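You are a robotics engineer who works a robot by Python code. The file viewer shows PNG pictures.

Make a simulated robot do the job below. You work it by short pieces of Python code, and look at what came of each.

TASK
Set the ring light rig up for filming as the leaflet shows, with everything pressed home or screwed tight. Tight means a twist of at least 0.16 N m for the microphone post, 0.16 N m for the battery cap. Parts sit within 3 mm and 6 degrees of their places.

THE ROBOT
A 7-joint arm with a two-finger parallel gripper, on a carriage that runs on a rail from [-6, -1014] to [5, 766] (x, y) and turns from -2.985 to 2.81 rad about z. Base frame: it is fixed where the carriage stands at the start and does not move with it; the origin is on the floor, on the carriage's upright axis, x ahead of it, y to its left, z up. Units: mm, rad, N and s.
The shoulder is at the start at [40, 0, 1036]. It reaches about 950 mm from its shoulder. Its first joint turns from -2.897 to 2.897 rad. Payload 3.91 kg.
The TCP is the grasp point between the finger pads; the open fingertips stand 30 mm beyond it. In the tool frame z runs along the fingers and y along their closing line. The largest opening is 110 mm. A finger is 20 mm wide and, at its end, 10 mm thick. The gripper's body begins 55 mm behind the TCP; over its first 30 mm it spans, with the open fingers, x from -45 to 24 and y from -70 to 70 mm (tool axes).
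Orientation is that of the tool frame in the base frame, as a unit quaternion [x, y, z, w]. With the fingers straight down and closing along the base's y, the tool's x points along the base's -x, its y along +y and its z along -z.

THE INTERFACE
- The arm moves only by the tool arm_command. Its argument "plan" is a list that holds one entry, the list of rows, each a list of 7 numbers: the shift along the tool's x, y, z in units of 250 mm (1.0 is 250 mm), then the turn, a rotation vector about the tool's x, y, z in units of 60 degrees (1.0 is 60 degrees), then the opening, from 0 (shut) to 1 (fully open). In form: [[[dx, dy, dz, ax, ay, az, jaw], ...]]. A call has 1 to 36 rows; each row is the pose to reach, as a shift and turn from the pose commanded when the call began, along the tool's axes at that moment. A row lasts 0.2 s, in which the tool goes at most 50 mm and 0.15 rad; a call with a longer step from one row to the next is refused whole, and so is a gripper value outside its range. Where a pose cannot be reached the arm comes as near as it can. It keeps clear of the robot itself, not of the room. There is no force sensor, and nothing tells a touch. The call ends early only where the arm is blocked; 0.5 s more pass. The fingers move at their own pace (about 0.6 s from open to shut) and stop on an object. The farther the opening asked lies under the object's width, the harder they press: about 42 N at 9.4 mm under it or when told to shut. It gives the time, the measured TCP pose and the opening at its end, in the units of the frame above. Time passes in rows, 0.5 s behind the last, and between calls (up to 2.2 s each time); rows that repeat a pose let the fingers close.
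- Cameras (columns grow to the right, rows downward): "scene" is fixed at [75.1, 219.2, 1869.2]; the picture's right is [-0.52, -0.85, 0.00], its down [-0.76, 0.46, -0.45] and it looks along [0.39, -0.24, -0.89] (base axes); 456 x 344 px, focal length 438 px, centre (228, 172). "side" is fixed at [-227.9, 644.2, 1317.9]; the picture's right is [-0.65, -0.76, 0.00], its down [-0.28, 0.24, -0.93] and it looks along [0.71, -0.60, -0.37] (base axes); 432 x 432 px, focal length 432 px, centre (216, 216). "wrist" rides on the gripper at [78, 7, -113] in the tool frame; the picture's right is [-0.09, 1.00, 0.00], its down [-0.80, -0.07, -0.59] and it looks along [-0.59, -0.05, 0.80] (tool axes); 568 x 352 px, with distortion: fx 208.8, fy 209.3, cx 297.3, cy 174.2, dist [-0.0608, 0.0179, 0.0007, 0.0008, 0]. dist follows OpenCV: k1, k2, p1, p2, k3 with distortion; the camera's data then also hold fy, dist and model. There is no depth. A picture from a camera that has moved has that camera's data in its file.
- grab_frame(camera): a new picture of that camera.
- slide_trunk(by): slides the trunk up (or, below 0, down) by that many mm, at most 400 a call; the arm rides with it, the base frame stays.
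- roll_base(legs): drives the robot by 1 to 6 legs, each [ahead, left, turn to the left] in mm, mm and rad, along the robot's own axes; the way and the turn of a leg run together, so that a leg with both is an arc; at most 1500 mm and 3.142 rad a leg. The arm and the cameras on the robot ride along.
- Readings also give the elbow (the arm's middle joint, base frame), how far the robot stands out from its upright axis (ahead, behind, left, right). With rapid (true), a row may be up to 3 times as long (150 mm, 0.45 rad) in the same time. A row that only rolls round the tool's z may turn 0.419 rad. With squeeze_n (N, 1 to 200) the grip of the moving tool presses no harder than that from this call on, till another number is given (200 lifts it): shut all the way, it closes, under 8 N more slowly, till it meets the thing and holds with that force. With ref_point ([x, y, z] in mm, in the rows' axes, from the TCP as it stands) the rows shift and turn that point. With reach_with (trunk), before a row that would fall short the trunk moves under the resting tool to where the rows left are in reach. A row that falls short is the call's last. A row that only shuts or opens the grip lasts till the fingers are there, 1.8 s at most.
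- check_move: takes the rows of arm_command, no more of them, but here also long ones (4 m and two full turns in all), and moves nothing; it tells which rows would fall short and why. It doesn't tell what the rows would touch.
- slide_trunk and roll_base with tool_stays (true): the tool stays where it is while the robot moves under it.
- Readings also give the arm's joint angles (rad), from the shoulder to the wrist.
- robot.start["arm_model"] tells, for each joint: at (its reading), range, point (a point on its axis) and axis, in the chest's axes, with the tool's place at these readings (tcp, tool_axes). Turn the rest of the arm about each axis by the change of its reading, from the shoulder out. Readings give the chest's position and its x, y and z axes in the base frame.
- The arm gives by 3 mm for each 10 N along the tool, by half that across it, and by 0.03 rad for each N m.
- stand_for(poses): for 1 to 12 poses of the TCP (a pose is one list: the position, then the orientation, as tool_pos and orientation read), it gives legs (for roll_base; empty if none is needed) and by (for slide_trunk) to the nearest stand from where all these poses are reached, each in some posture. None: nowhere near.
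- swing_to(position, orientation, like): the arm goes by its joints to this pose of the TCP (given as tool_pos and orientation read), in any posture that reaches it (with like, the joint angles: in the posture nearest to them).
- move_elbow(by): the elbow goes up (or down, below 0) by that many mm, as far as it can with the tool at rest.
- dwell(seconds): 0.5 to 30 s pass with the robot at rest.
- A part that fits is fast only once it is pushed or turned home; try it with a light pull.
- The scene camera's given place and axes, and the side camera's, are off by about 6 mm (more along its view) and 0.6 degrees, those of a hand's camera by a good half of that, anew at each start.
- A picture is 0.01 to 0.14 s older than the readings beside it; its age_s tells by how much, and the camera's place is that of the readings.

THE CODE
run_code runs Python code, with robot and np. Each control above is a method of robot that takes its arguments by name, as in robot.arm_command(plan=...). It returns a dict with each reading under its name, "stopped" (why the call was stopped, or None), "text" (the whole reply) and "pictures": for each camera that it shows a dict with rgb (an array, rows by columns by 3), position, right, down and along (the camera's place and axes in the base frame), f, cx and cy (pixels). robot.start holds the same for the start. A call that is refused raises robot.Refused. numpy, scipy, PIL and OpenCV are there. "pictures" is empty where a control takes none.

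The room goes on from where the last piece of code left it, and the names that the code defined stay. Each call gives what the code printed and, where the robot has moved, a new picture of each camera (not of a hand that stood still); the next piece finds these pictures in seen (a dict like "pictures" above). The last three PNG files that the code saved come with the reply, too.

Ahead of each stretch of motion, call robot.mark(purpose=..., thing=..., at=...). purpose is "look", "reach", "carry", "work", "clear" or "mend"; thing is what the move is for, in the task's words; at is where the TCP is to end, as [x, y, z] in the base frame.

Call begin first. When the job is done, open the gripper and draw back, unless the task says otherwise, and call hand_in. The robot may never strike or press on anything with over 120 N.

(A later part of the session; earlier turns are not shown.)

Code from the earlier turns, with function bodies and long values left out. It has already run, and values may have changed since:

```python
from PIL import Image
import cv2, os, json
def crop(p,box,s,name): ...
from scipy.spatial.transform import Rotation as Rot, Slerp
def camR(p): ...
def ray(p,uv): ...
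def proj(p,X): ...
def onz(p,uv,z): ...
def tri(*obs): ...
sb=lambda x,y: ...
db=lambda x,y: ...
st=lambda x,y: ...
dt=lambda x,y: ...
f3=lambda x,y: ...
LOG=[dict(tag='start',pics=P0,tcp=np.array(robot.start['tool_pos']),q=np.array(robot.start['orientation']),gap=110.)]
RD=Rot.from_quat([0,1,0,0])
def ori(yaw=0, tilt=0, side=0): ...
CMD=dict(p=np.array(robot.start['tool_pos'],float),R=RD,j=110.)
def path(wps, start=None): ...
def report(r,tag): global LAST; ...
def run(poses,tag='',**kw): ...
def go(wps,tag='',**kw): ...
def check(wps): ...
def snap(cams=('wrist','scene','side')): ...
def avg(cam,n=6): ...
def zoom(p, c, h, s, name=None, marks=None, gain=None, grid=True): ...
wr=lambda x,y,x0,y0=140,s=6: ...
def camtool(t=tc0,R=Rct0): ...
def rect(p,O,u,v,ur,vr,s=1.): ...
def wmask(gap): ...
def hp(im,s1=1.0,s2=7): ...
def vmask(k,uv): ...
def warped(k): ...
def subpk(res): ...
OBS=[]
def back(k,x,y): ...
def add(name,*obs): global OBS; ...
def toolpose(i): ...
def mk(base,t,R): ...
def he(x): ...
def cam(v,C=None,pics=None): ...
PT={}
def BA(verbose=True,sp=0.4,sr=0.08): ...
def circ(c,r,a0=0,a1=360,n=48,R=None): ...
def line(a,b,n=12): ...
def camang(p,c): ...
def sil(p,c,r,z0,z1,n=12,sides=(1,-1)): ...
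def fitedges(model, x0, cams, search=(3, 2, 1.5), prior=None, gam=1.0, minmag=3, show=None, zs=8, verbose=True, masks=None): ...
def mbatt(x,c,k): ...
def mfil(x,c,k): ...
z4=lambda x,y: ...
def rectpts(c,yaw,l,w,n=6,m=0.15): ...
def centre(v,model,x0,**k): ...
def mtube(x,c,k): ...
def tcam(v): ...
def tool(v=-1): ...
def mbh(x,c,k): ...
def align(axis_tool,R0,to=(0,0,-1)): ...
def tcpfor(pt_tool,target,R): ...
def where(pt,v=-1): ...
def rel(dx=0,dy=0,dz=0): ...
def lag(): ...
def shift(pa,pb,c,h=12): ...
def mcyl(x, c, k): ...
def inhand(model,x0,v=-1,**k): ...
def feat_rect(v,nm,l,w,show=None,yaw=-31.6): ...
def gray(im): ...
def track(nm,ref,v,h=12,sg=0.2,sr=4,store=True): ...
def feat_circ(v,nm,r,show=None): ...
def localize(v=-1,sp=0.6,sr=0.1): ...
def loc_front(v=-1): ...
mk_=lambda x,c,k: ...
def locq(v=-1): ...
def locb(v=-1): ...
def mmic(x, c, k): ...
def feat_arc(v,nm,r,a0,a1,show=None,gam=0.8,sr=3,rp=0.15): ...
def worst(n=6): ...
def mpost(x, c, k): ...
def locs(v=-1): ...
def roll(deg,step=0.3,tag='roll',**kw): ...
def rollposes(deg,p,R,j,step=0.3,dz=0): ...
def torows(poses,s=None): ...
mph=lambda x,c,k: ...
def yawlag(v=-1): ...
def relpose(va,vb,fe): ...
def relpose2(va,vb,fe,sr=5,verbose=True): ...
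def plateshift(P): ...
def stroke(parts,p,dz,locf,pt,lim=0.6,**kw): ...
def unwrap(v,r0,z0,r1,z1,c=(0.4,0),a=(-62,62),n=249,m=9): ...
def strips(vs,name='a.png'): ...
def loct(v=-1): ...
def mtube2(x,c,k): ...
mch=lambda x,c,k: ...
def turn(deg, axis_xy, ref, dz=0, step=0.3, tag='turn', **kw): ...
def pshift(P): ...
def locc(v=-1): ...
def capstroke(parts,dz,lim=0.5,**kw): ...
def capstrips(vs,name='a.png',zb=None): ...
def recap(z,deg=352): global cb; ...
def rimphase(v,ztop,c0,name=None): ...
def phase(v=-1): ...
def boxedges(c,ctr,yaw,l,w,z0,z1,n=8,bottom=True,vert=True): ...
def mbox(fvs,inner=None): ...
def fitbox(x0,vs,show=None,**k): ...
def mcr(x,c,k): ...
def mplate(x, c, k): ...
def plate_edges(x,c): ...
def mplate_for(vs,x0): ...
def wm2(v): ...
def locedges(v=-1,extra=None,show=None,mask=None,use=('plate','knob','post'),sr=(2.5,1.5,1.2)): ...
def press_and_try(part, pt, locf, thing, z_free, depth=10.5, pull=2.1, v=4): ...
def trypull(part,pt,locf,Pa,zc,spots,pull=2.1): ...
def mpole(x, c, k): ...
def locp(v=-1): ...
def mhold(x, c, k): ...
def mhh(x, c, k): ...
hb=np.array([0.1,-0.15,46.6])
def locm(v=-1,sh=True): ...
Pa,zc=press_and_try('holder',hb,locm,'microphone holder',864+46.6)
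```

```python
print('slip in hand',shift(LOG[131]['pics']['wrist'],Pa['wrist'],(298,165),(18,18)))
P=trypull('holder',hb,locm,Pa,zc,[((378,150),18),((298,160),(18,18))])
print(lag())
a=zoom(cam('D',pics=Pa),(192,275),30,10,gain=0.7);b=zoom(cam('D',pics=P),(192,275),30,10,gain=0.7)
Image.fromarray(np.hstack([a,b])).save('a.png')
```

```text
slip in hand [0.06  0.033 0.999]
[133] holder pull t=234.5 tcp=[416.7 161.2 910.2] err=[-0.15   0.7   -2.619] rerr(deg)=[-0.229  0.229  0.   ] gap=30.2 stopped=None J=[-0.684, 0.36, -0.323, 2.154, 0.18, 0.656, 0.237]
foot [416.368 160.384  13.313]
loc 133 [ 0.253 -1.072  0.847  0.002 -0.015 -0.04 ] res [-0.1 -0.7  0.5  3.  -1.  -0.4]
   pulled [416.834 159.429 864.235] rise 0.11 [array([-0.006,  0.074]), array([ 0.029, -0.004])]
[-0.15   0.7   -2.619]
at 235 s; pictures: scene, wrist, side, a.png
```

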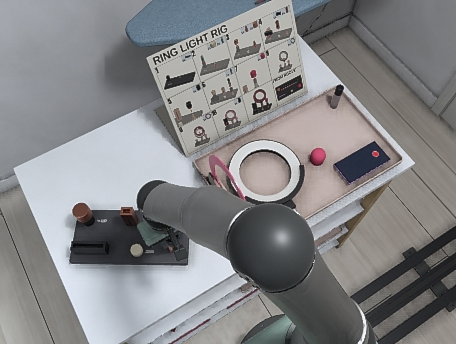

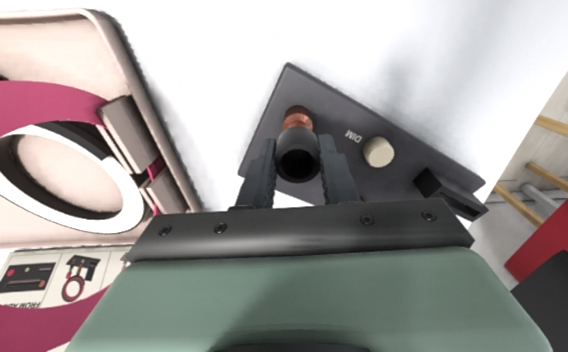

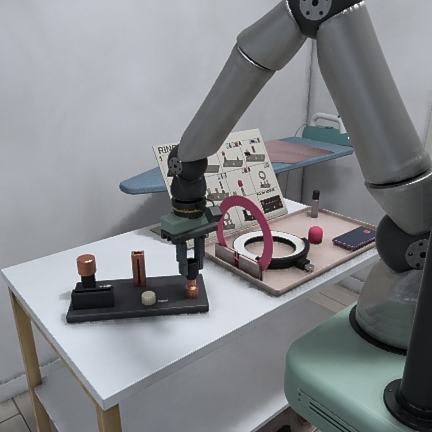

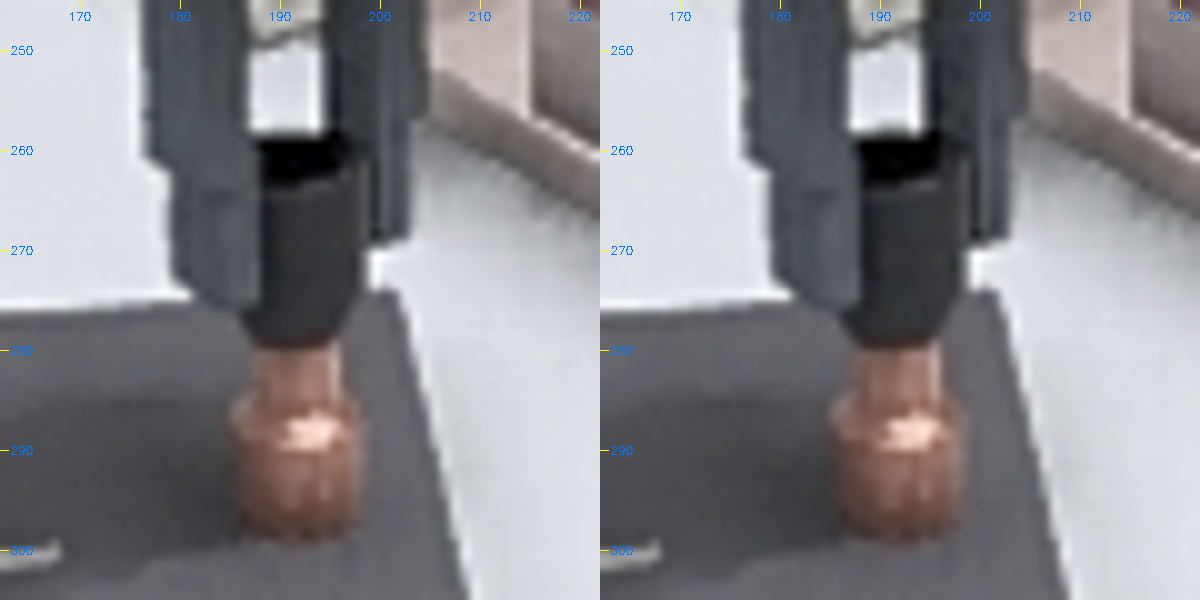

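```python
for i,l in enumerate(LOG):
    if l.get('pics') and 'wrist' in l['pics']:
        p,R=tool(i)
        if p[1]<60 or p[2]>930: print(i,l.get('tag'),p.round(0),(R*RD.inv()).as_euler('zyx',degrees=True).round(0))
print({k:np.round(v,1) for k,v in PT.items()})
```

```text
0 start [ 215. -388. 1063.] [ 0.  0. -0.]
1 leaflet1 [ 611. -215. 1039.] [ -0. -43.  -0.]
2 leaflet2 [ 595. -286.  929.] [ -0. -18.  -0.]
3 batt hover [ 594. -303.  904.] [0. 0. 0.]
4 batt pre [ 581. -298.  889.] [ 0. -0.  0.]
5 batt grip [ 582. -298.  888.] [ 0. -0.  0.]
6 batt way [ 593.  253. 1020.] [ 0. -0.  0.]
7 tube hover [594. 313. 970.] [ 0. -0.  0.]
8 tube mouth [596. 312. 956.] [0. 0. 1.]
15 knob hover [ 359. -267.  901.] [-0. -0.  0.]
16 knob pre [ 357. -268.  838.] [-0.  0.  0.]
17 knob grip [ 357. -268.  838.] [-0.  0.  0.]
44 post hover [ 567. -400.  944.] [90. -0.  0.]
45 post pre [ 564. -402.  839.] [90. -0.  0.]
46 post grip [ 565. -401.  839.] [90. -0.  0.]
76 cap hover [ 546. -350.  935.] [-15.   0.   0.]
77 cap pre [ 549. -350.  839.] [-15.   0.   0.]
78 cap grip [ 549. -350.  840.] [-15.   0.   0.]
79 cap over tube [595. 312. 973.] [-175.   -0.   -0.]
105 cradle hover [ 429. -404.  914.] [-0. -0. -0.]
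106 cradle pre [ 429. -400.  841.] [ 0. -0. -0.]
107 cradle grip [ 430. -402.  842.] [-0. -0. -0.]
115 pole hover [ 498. -336.  944.] [58. -0. -0.]
116 pole pre [ 497. -339.  880.] [58. -0. -0.]
117 pole grip [ 497. -337.  880.] [58. -0. -0.]
118 tab hover [534. 218. 973.] [-32.   0.   0.]
125 holder hover [ 510. -435.  924.] [-0.  0. -0.]
126 holder pre [ 509. -433.  850.] [-0.  0. -0.]
127 holder grip [ 511. -434.  850.] [-0.  0. -0.]
128 pin2 hover [418. 158. 974.] [-0.  0. -0.]
{'L0': array([ 740. , -133.5,  989.6]), 'L1': array([ 736.3, -187.1,  982.5]), 'L10': array([ 719.3, -206.9,  953. ]), 'L11': array([ 719.6, -309. ,  952.1]), 'L12': array([ 719.4, -291.4,  952. ]), 'L13': array([ 719.4, -393.6,  950.7]), 'L14': array([ 701.1, -130.2,  922.5]), 'L15': array([ 699.1, -154.7,  918.8]), 'L16': array([ 707.3, -180.3,  932.6]), 'L17': array([ 690.5, -182.3,  903.7]), 'L18': array([ 702. , -253.4,  922.5]), 'L19': array([ 689.1, -218.7,  900.7]), 'L2': array([ 752.5, -227.1, 1009.9]), 'L20': array([ 707.8, -356.9,  931.1]), 'L21': array([ 691.9, -356.3,  903.7]), 'L24': array([ 678.1, -325.1,  880.3]), 'L25': array([ 678. , -364.6,  879.7]), 'L26': array([660.1, -56.4, 852.7]), 'L27': array([643.6, -49.5, 824.6]), 'L29': array([ 644.2, -149.7,  824.3]), 'L3': array([ 739.8, -278.9,  987.3]), 'L30': array([ 655.1, -135.1,  843.2]), 'L31': array([ 668.7, -252.9,  865. ]), 'L32': array([ 655.2, -271.9,  841.5]), 'L34': array([ 664.3, -321.7,  856.6]), 'L38': array([674.9,  -7.1, 879. ]), 'L39': array([743.5, -25.3, 997. ]), 'L4': array([ 736.4, -251.9,  981.8]), 'L40': array([736.4, -74.3, 984.3]), 'L5': array([ 762.2, -150.2, 1027.7]), 'L6': array([ 763.4, -267.3, 1028.2]), 'L8': array([719.2, -88. , 954.4]), 'L9': array([ 719.2, -107.8,  954.1]), 'La': array([ 638. ,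 -303.1,  811.5]), 'Lb': array([ 645.9, -307.7,  825. ]), 'Lc': array([ 646.6, -398.5,  825.1]), 'Ld': array([ 652.7, -388.6,  835.7]), 'Le': array([ 662.9, -317.9,  854.2]), 'Lf': array([ 651. , -359.6,  833.1]), 'cup top': array([ 510.7, -434.8,  844.7]), 'knob top': array([ 356.9, -270.5,  821.9]), 'pin': array([457.8, 242.3, 829.6]), 'plate BR': array([482.4,  78.7, 816.4]), 'plate FL': array([521.3, 394.7, 818.6]), 'plate FR': array([365.9, 152.9, 820.1]), 'plus': array([ 581.8, -299.3,  873.4]), 'pole top': array([ 498.6, -339. ,  883.7]), 'rail': array([519.7, 335.6, 829. ]), 'reddot': array([ 362.2, -437.8,  819.2]), 'stud': array([416.8, 159. , 831.1]), 'tab': array([531.6, 218.8, 837.1]), 'tray FL': array([313.2,  -0.5, 817.2]), 'tube top': array([593.8, 311.4, 870.7]), '+': array([581.2, 290.6, 820. ]), 'DIM': array([441.6, 216.8, 819.5]), 'mic': array([ 557.1, -447.9,  891.6]), 'cap': array([ 548. , -350.9,  835.6]), 'holder': array([ 510.2, -434.5,  843. ]), 'post tip': array([ 565.4, -401.1,  857.1]), 'knob': array([458. , 242.3, 838.6]), 'tubebase': array([594.6, 311.6, 819.6]), 'postfoot': array([416.8, 159. , 819.5]), 'postsh': array([416.8, 159. , 843.4])}
at 235 s; pictures: none, as the robot has not moved
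```

```python
t=[]
for v in [0,44,125,126,105,76]:
    c=cam(v);uv=proj(c,np.array([557.1,-447.9,850]));print(v,uv)
    t.append(zoom(c,uv,50,5,gain=0.7))
Image.fromarray(np.vstack([np.hstack(t[:3]),np.hstack(t[3:])])).save('a.png')
Image.fromarray(cv2.resize(LOG[1]['pics']['wrist']['rgb'],None,fx=3,fy=3,interpolation=cv2.INTER_CUBIC)).save('b.png')
Image.fromarray(cv2.resize(LOG[2]['pics']['wrist']['rgb'],None,fx=3,fy=3,interpolation=cv2.INTER_CUBIC)).save('c.png')
```

```text
0 [285.028 235.334]
44 [304.441  64.232]
125 [289.744 166.813]
126 [284.388 221.457]
105 [272.281 225.277]
76 [218.221 158.544]
at 235 s; pictures: a.png, b.png, c.png
```

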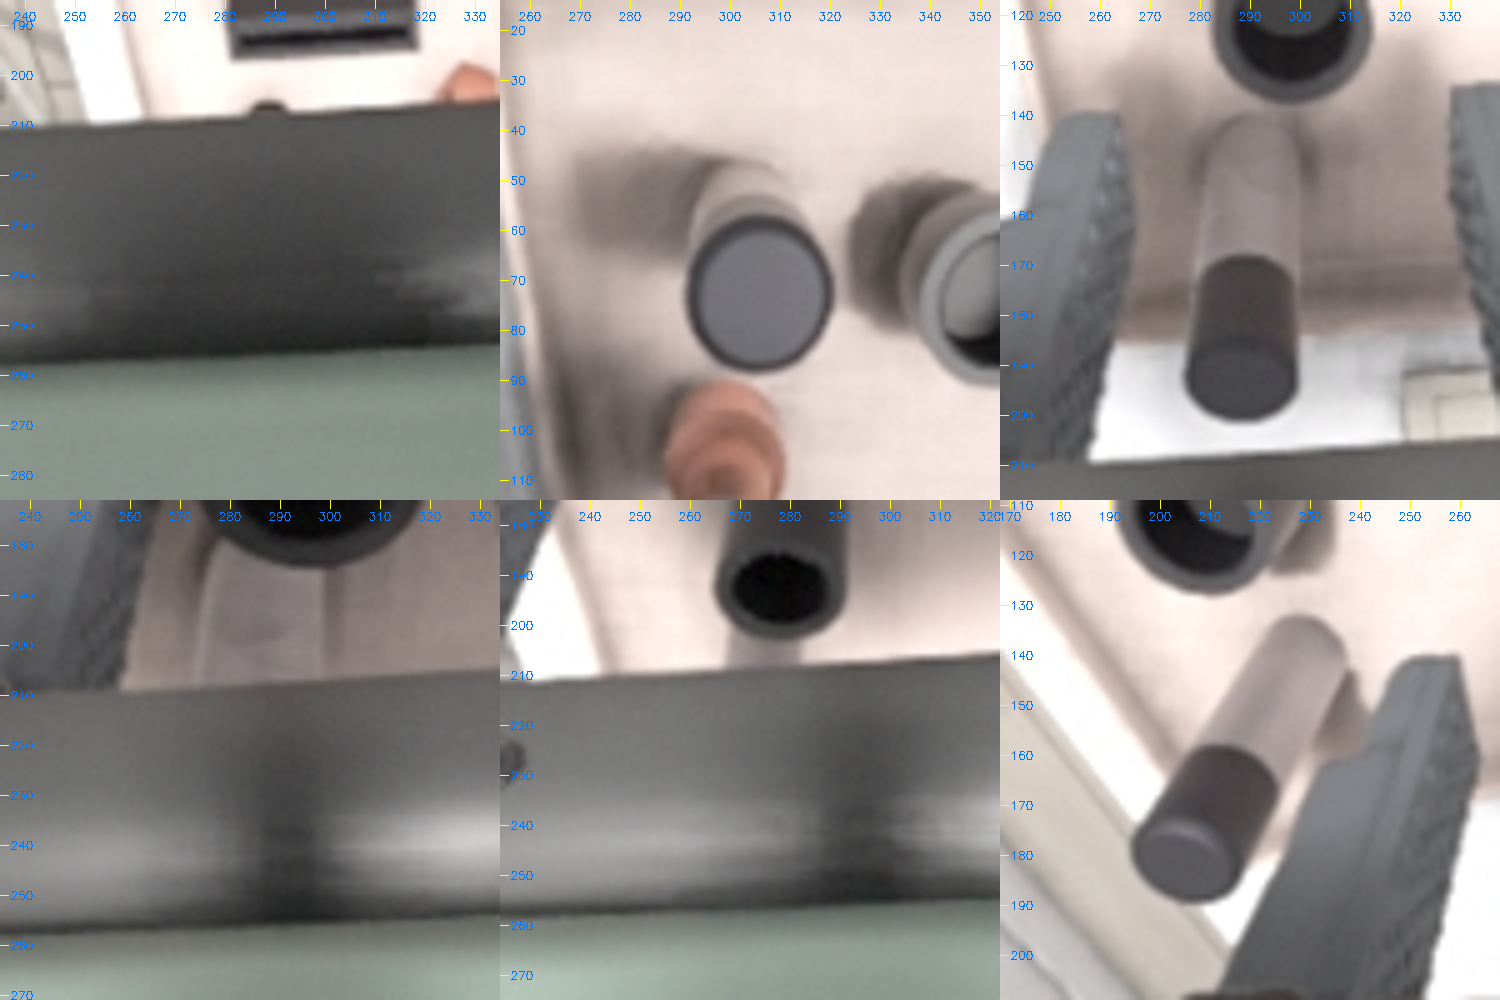

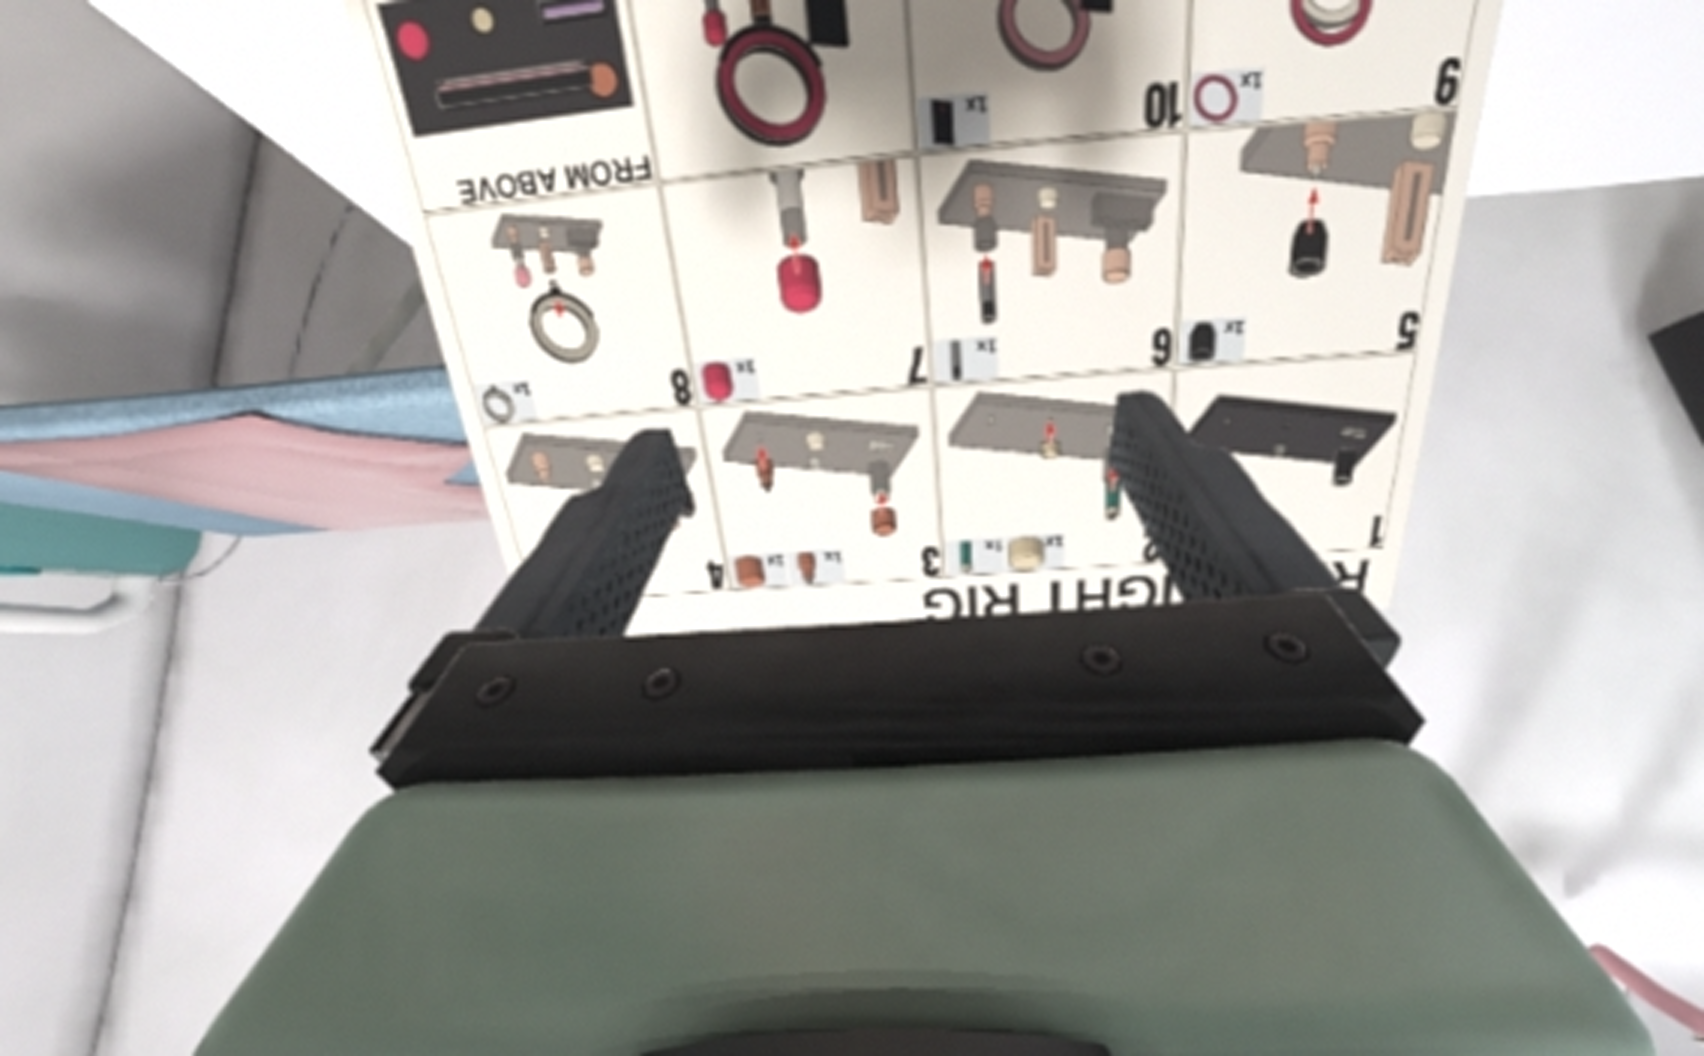

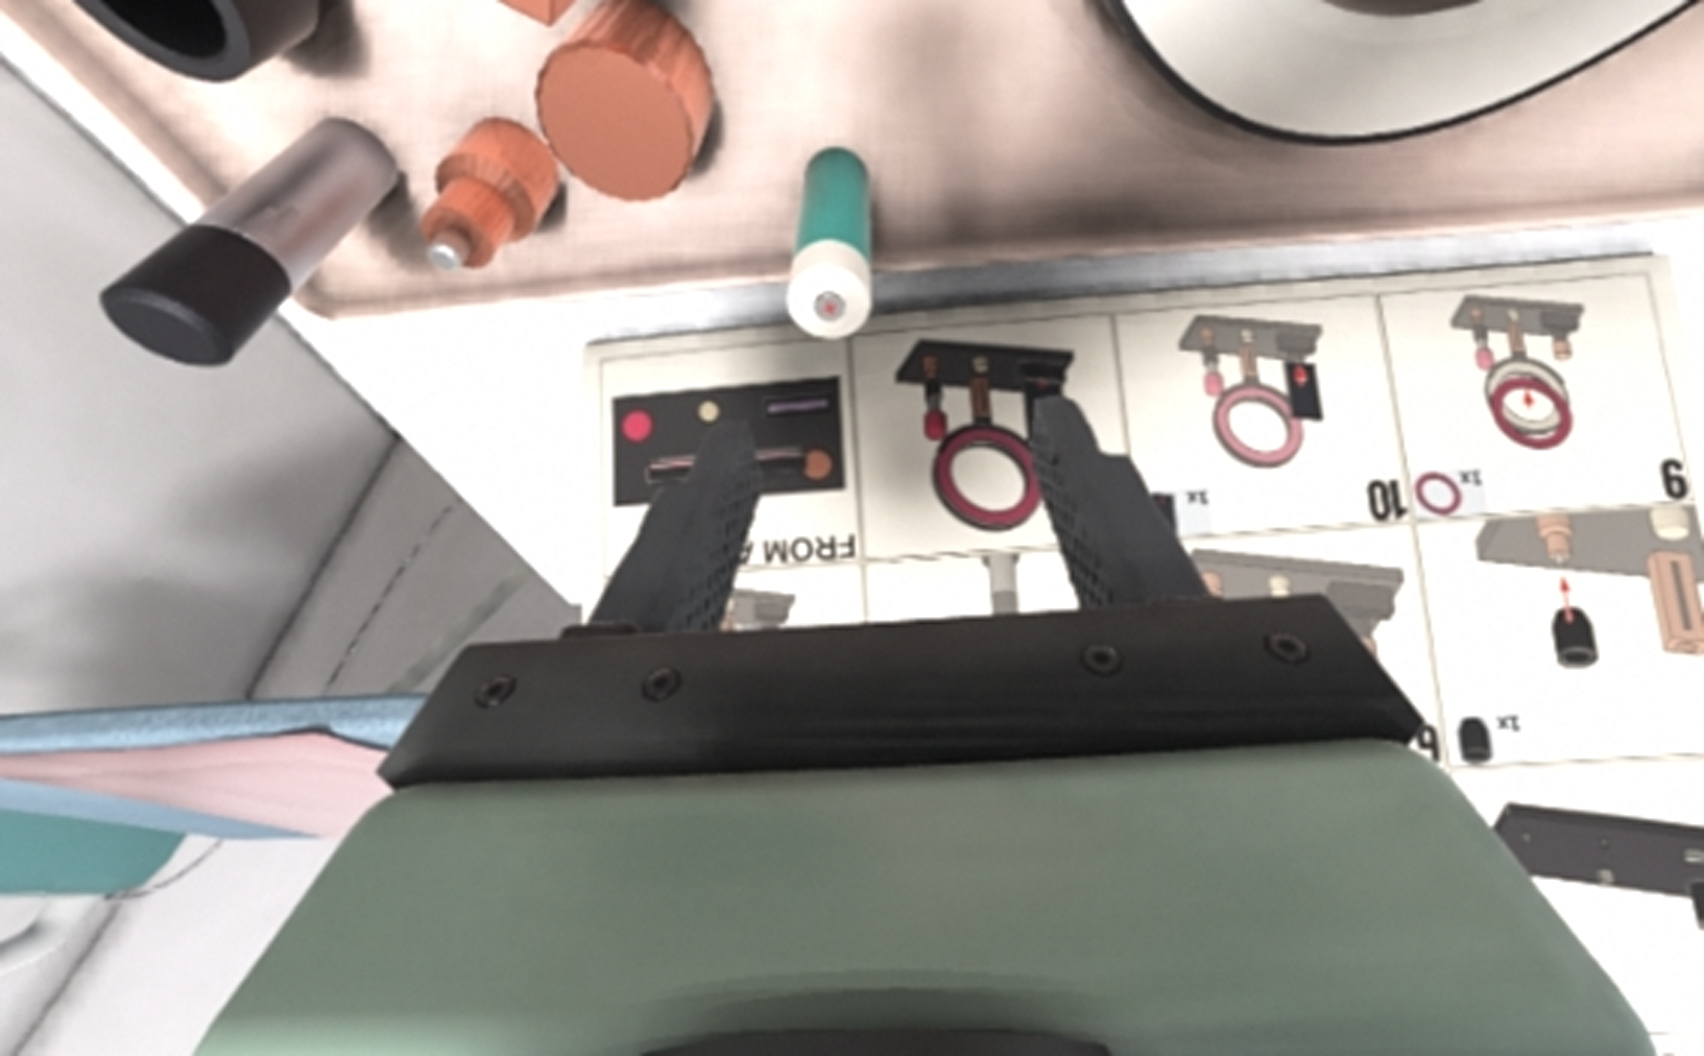

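```python
robot.mark(purpose='clear',thing='microphone holder',at=[417,160,960])
p0=rel(dz=-1.5)
go([dict(p=p0,j=48,hold=1)],'holder release')
robot.mark(purpose='reach',thing='microphone',at=[557,-448,945])
w=[dict(p=[p0[0],p0[1],985],v=30,b=40),dict(p=[470,60,1066],b=60),dict(p=[520,-120,1066],b=90),dict(p=[557.2,-447.7,985],b=30,j=42),dict(p=[557.2,-447.7,942],v=18)]
go(w,'mic hover')
P=snap();v=len(LOG)-1
feat_arc(v,'mic',10.6,85,275,show='a.png');print(onz(cam(v),OBS[-1][2],PT['mic'][2]))
```

```text
[134] holder release t=235.0 tcp=[417.3 161.6 912.2] err=[0.45  1.1   0.881] rerr(deg)=[-0.115  0.115  0.   ] gap=48.5 stopped=None J=[-0.684, 0.361, -0.321, 2.152, 0.182, 0.656, 0.237]
[135] mic hover t=239.6 tcp=[ 556.1 -446.1  940.2] err=[-1.1  1.6 -1.8] rerr(deg)=[ 0.115 -0.344  0.115] gap=42.6 stopped=None J=[0.501, 0.986, -0.48, 0.963, 0.421, 1.272, -0.913]
[ 557.249 -447.528  891.607]
at 240 s; pictures: scene, wrist, side, a.png
```

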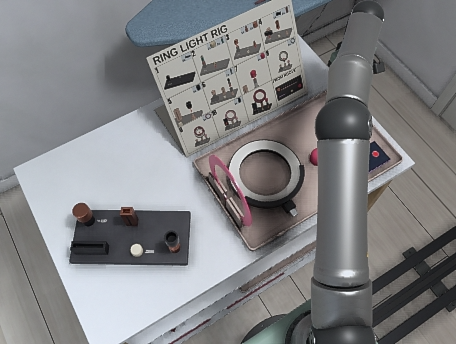

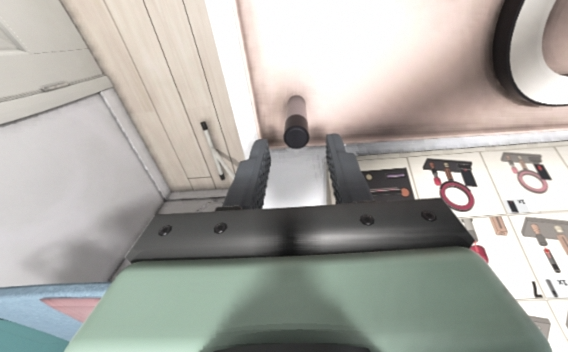

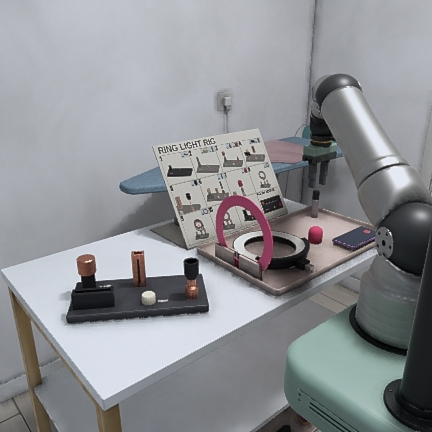

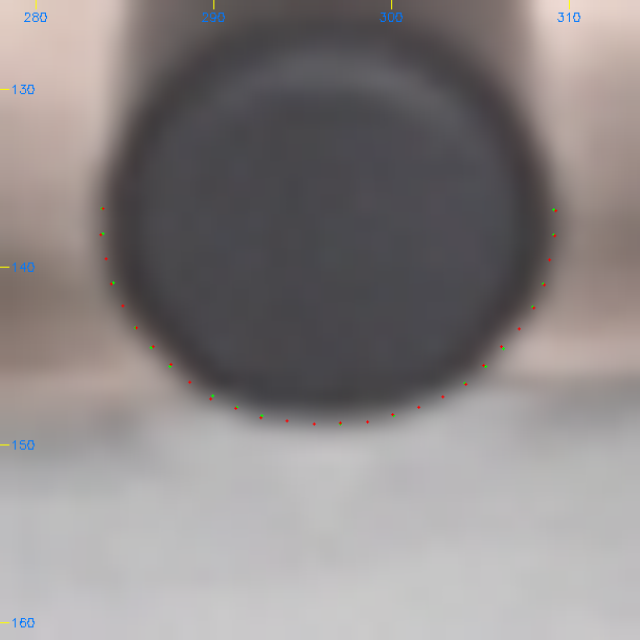

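```python
robot.mark(purpose='reach',thing='microphone',at=[557.2,-447.6,886])
go([dict(p=[557.2,-447.7,898],v=20,b=5),dict(p=[557.2,-447.7,886],v=7)],'mic pre')
P=snap();v=len(LOG)-1
x=fitedges(mmic,[557.2,-447.6,891.4,10.7,866,10.5,803.2],[cam(v)],prior=[2,2,.3,.3,2,.3,.3],show='a.png',gam=0.7)
p,R=tool(v);print(R.inv().apply(np.array([x[0],x[1],880])-p), (R*RD.inv()).as_rotvec(degrees=True))
```

```text
[136] mic pre t=240.9 tcp=[ 555.  -447.6  885.3] err=[-2.2  0.1 -0.7] rerr(deg)=[ 0.115 -0.344  0.115] gap=42.6 stopped=None J=[0.489, 1.051, -0.497, 1.005, 0.469, 1.182, -0.942]
fit [ 557.697 -447.914  890.676   10.677  865.053   10.782  803.315] sd [0.251 0.05  0.356 0.072 0.467 0.125 0.345] n [64] med px 0.1
[-1.456 -0.417  4.767] [ 0.091 -0.313  0.15 ]
at 241 s; pictures: scene, wrist, side, a.png
```

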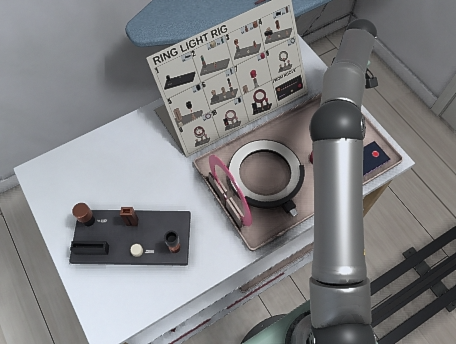

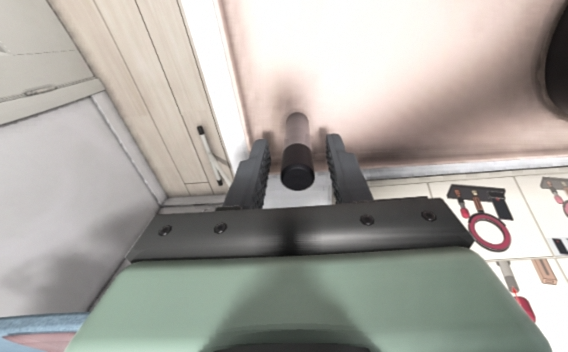

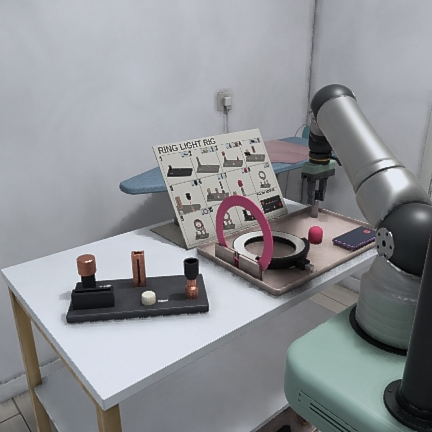

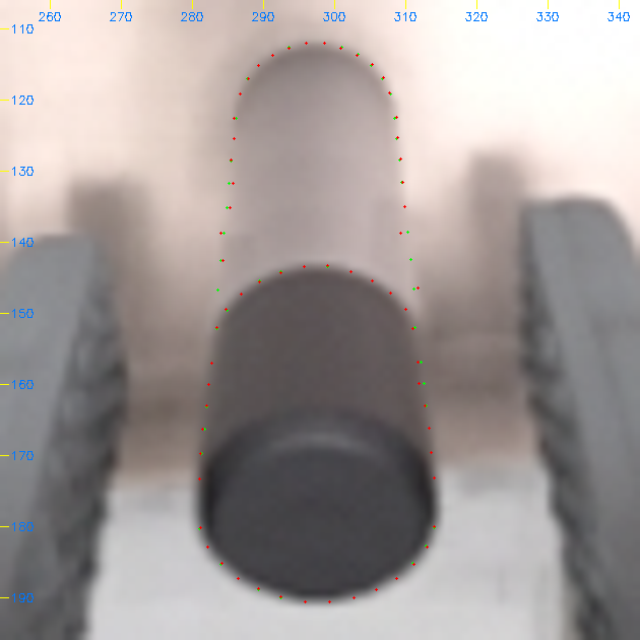

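```python
robot.mark(purpose='reach',thing='microphone',at=[557.2,-447.6,886])
p=rel(dx=1.3,dy=-0.3)
run([(p,CMD['R'],30),(p,CMD['R'],0)],'mic grip')
P=snap();v=len(LOG)-1
def mmicT(x,c,k): # tool frame: bottom x,y,z ; tilt ax, ay ; r
    b=np.array(x[:3]);Rm=Rot.from_rotvec([x[3],x[4],0],degrees=True)*Rot.from_euler('x',180,degrees=True)
    cp=Rm.inv().apply(c['position']-b);cc=dict(position=cp)
    return [b+Rm.apply(l) for l in mmic([0,0,87.6,10.7,62,x[5],0],cc,k)]
xm=inhand(mmicT,[0,0,82.5,0,0,10.7],prior=[3,2,1,0.7,0.7,.15],show='a.png',gam=0.7)
p,R=tool(v);print('vertical in tool',R.inv().apply([0,0,-1]),'bottom',where(xm[:3]))
```

```text
[137] mic grip t=241.5 tcp=[ 557.  -448.3  885.2] err=[-1.5 -0.3 -0.8] rerr(deg)=[ 0.115 -0.344  0.115] gap=20.7 stopped=None J=[0.49, 1.056, -0.497, 0.995, 0.469, 1.185, -0.939]
fit [-0.567 -0.187 81.547 -0.064 -0.169 11.171] sd [0.221 0.105 0.403 0.102 0.19  0.103] n [57] med px 0.1
vertical in tool [ 0.005 -0.001  1.   ] bottom [ 558.263 -448.536  803.399]
at 242 s; pictures: scene, wrist, side, a.png
```

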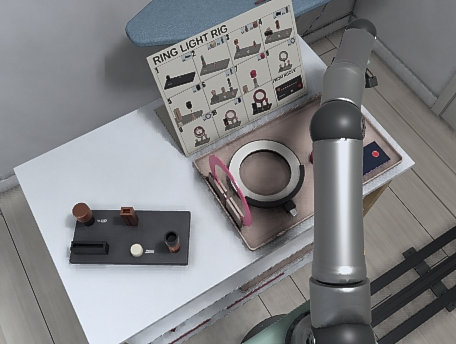

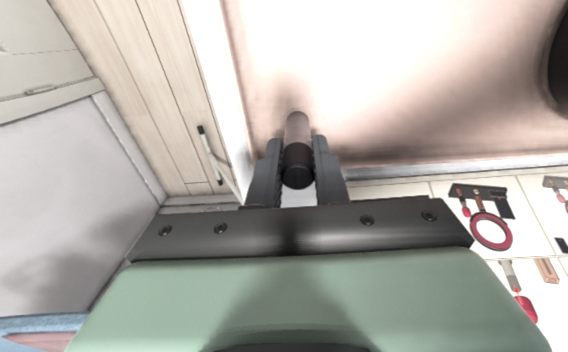

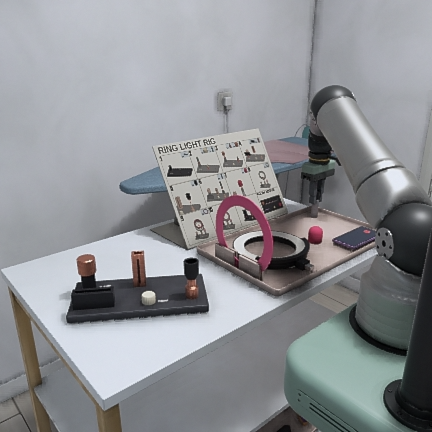

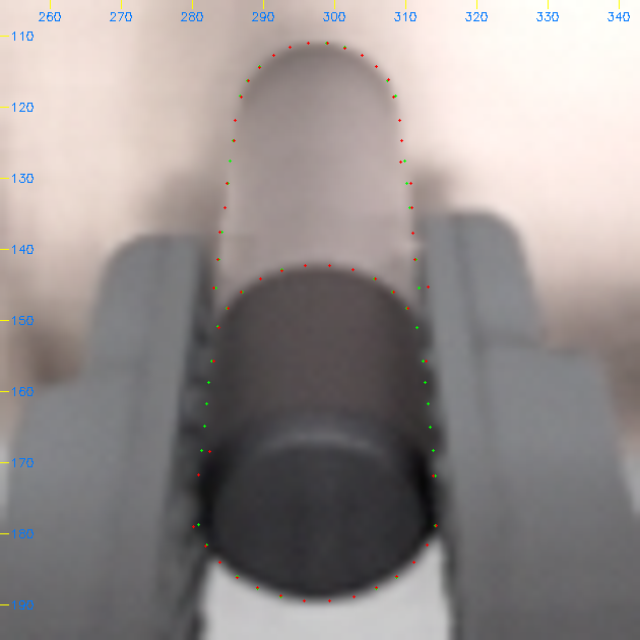

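```python
mb=np.array(xm[:3]);HT=903.8
robot.mark(purpose='carry',thing='microphone',at=[416.85,159.05,HT+81.5-27])
R0=ori(0)
t=tcpfor(mb,[416.85,159.05,HT+20],R0);print(t)
w=[dict(p=rel(dz=55),v=25,b=30),dict(p=[520,-150,1112],b=80),dict(p=[450,60,1112],b=60),dict(p=t+[0,0,35],b=20),dict(p=t,v=14)]
go(w,'mic over holder')
P=snap();v=len(LOG)-1
locm()
xm2=inhand(mmicT,xm,prior=[1,1,.3,0.3,0.3,.15],show='b.png',gam=0.7)
print('bottom',where(xm2[:3]))
zoom(P['wrist'],(297,120),(70,60),9,'a.png',gain=0.6,marks=[proj(cam(v),circ([416.85,159.05,HT],15.8,0,360,36)),proj(cam(v),circ([416.85,159.05,HT],11.5,0,360,36))])
```

```text
[ 416.283  159.237 1005.347]
[138] mic over holder t=246.1 tcp=[ 414.9  159.7 1002.4] err=[-1.383  0.463 -2.947] rerr(deg)=[0.115 0.115 0.115] gap=20.7 stopped=None J=[-0.651, 0.182, -0.274, 2.072, 0.066, 0.897, 0.339]
foot [416.14  159.057  13.302]
loc 138 [ 0.5    0.129  0.47   0.028 -0.043 -0.018] res [ 0.3 -0.3  0.4  1.2 -0.6 -0.1]
fit [-0.14  -0.162 81.543 -0.03   0.088 11.327] sd [0.206 0.093 0.242 0.096 0.175 0.089] n [63] med px 0.11
bottom [415.514 159.839 921.739]
at 246 s; pictures: scene, wrist, side, b.png, a.png
```

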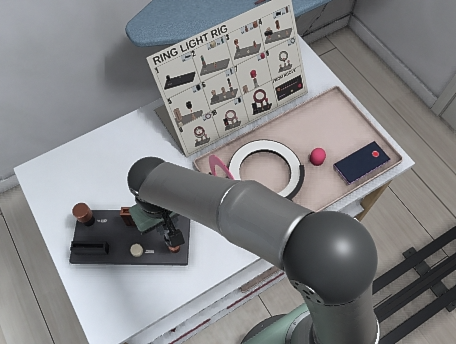

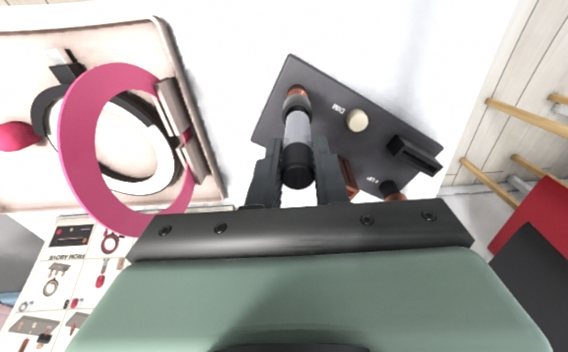

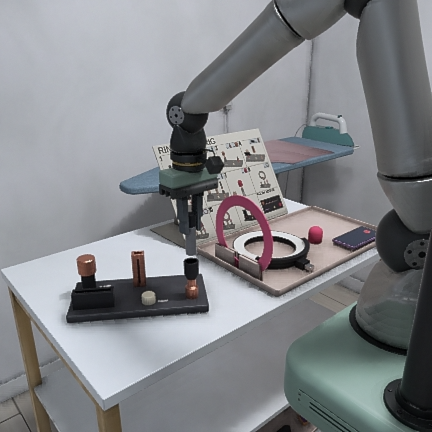

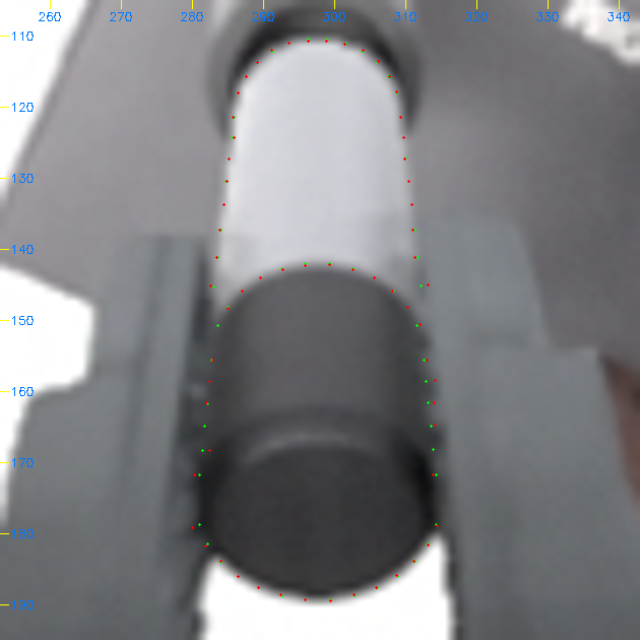

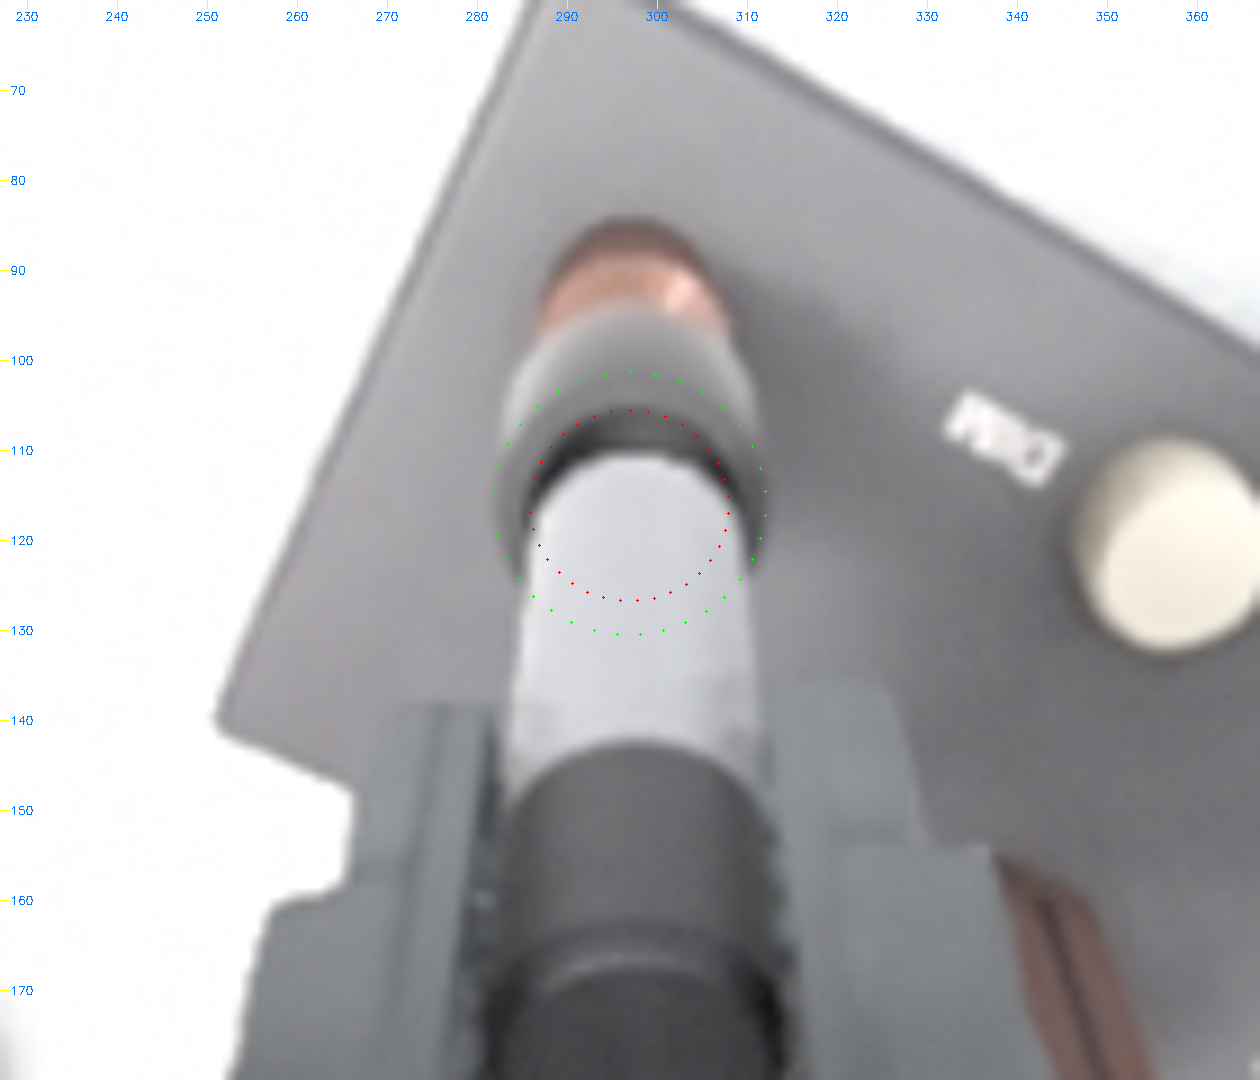

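```python
def mmouth(x,c,k):
    a=camang(c,[x[0],x[1],0]);return [circ([x[0],x[1],HT],x[2],a-75,a+75,22),circ([x[0],x[1],HT],x[3],a-125,a-75,7),circ([x[0],x[1],HT],x[3],a+75,a+125,7)]
xh=fitedges(mmouth,[416.85,159.05,11.6,15.8],[cam(138)],prior=[2,2,.5,.3],show='b.png',gam=0.7,search=(2,1.5,1.2))
mb=np.array([-0.3,-0.17,81.55])
t=tcpfor(mb,[416.85,159.05,HT+3.5],R0)
go([dict(p=t,v=5,hold=1)],'mic mouth')
P=snap();v=len(LOG)-1
locm();print('bottom',where(mb))
zoom(P['wrist'],(297,120),(50,40),12,'a.png',gain=0.7,marks=[proj(cam(v),circ([416.85,159.05,HT],15.8,0,360,36)),proj(cam(v),circ([416.85,159.05,HT],11.7,0,360,36))])
```

```text
fit [416.555 159.489  11.647  15.721] sd [0.306 0.113 0.239 0.142] n [33] med px 0.19
[139] mic mouth t=247.4 tcp=[416.5 159.5 986.5] err=[-0.05  0.28 -2.35] rerr(deg)=[0.229 0.115 0.115] gap=20.7 stopped=None J=[-0.695, 0.211, -0.328, 2.089, 0.094, 0.853, 0.309]
foot [417.038 159.694  13.304]
loc 139 [ 0.004 -0.492  0.17  -0.02   0.002 -0.039] res [-0.2 -0.4  0.2  1.7 -0.3 -0.7]
bottom [416.685 159.188 905.92 ]
at 247 s; pictures: scene, wrist, side, b.png, a.png
```

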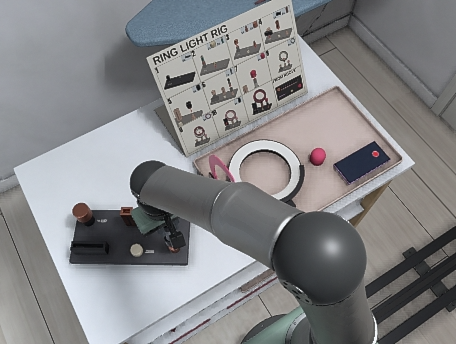

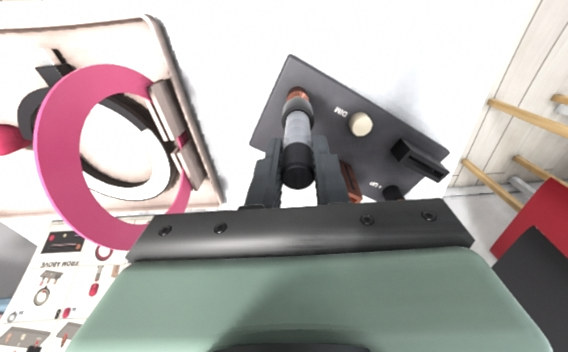

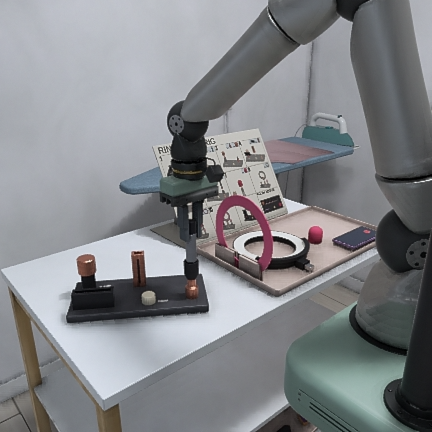

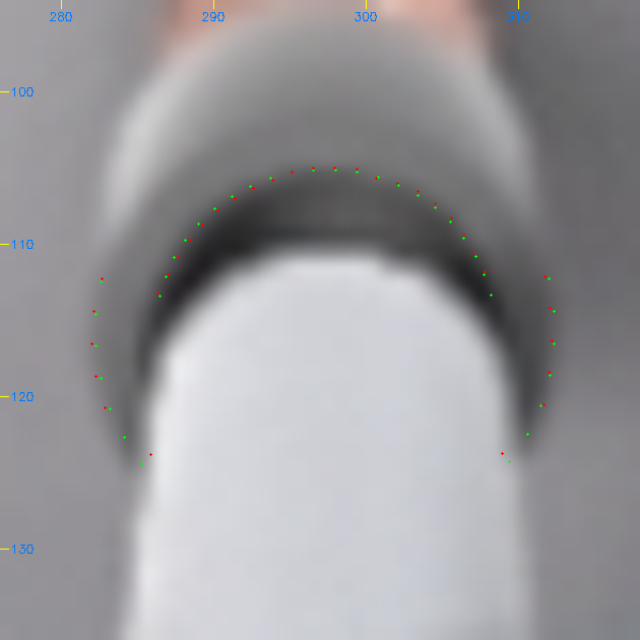

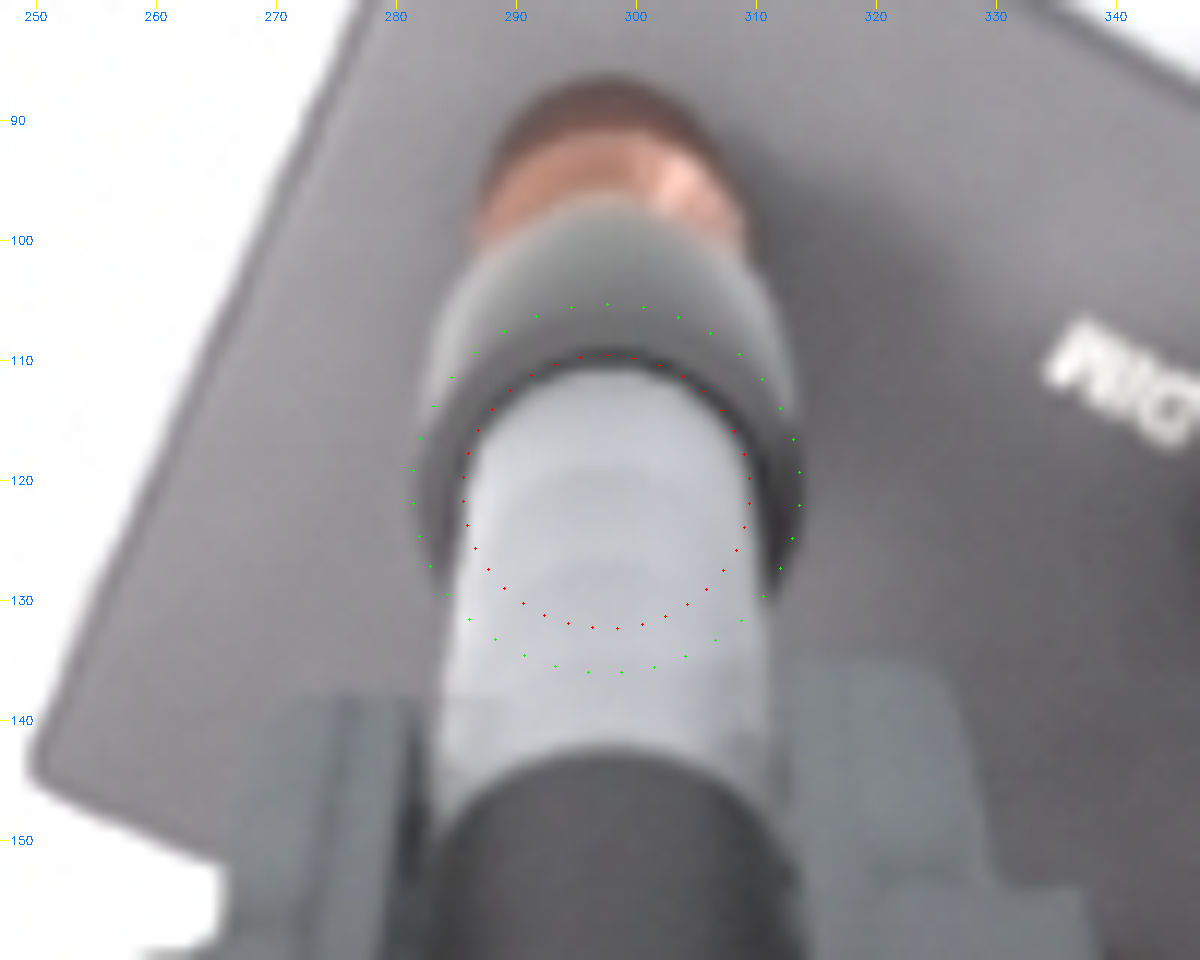

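```python
go([dict(p=rel(dy=0.15,dz=-9),v=3)],'mic in')
P=snap();locm();print('bottom',where(mb),lag())
if lag()[2]<1.0:
    go([dict(p=rel(dz=-20),v=6)],'mic down')
    P=snap();locm();print('bottom',where(mb),lag())
zoom(P['wrist'],(297,130),(70,60),8,'a.png',gain=0.7)
```

```text
[140] mic in t=248.3 tcp=[418.2 159.5 979.4] err=[ 1.65  0.13 -0.45] rerr(deg)=[0.229 0.115 0.115] gap=20.7 stopped=None J=[-0.689, 0.227, -0.326, 2.093, 0.101, 0.836, 0.302]
foot [417.47  159.496  13.307]
loc 140 [-0.339 -0.214  0.308  0.003  0.024 -0.022] res [-0.2 -0.5  0.9  1.8 -0.8 -0.9]
bottom [418.168 159.61  898.474] [ 1.65  0.13 -0.45]
[141] mic down t=249.4 tcp=[417.1 158.6 961.7] err=[ 0.55 -0.77  1.85] rerr(deg)=[ 0.229 -0.115  0.115] gap=20.7 stopped=None J=[-0.679, 0.257, -0.318, 2.119, 0.119, 0.78, 0.284]
foot [417.413 159.099  13.303]
loc 141 [-0.39   0.034  0.197  0.019  0.026 -0.013] res [ 0.1 -0.7  0.4  1.4 -0.5 -0.5]
bottom [417.161 158.488 879.94 ] [ 0.55 -0.77  1.85]
at 249 s; pictures: scene, wrist, side, a.png
```

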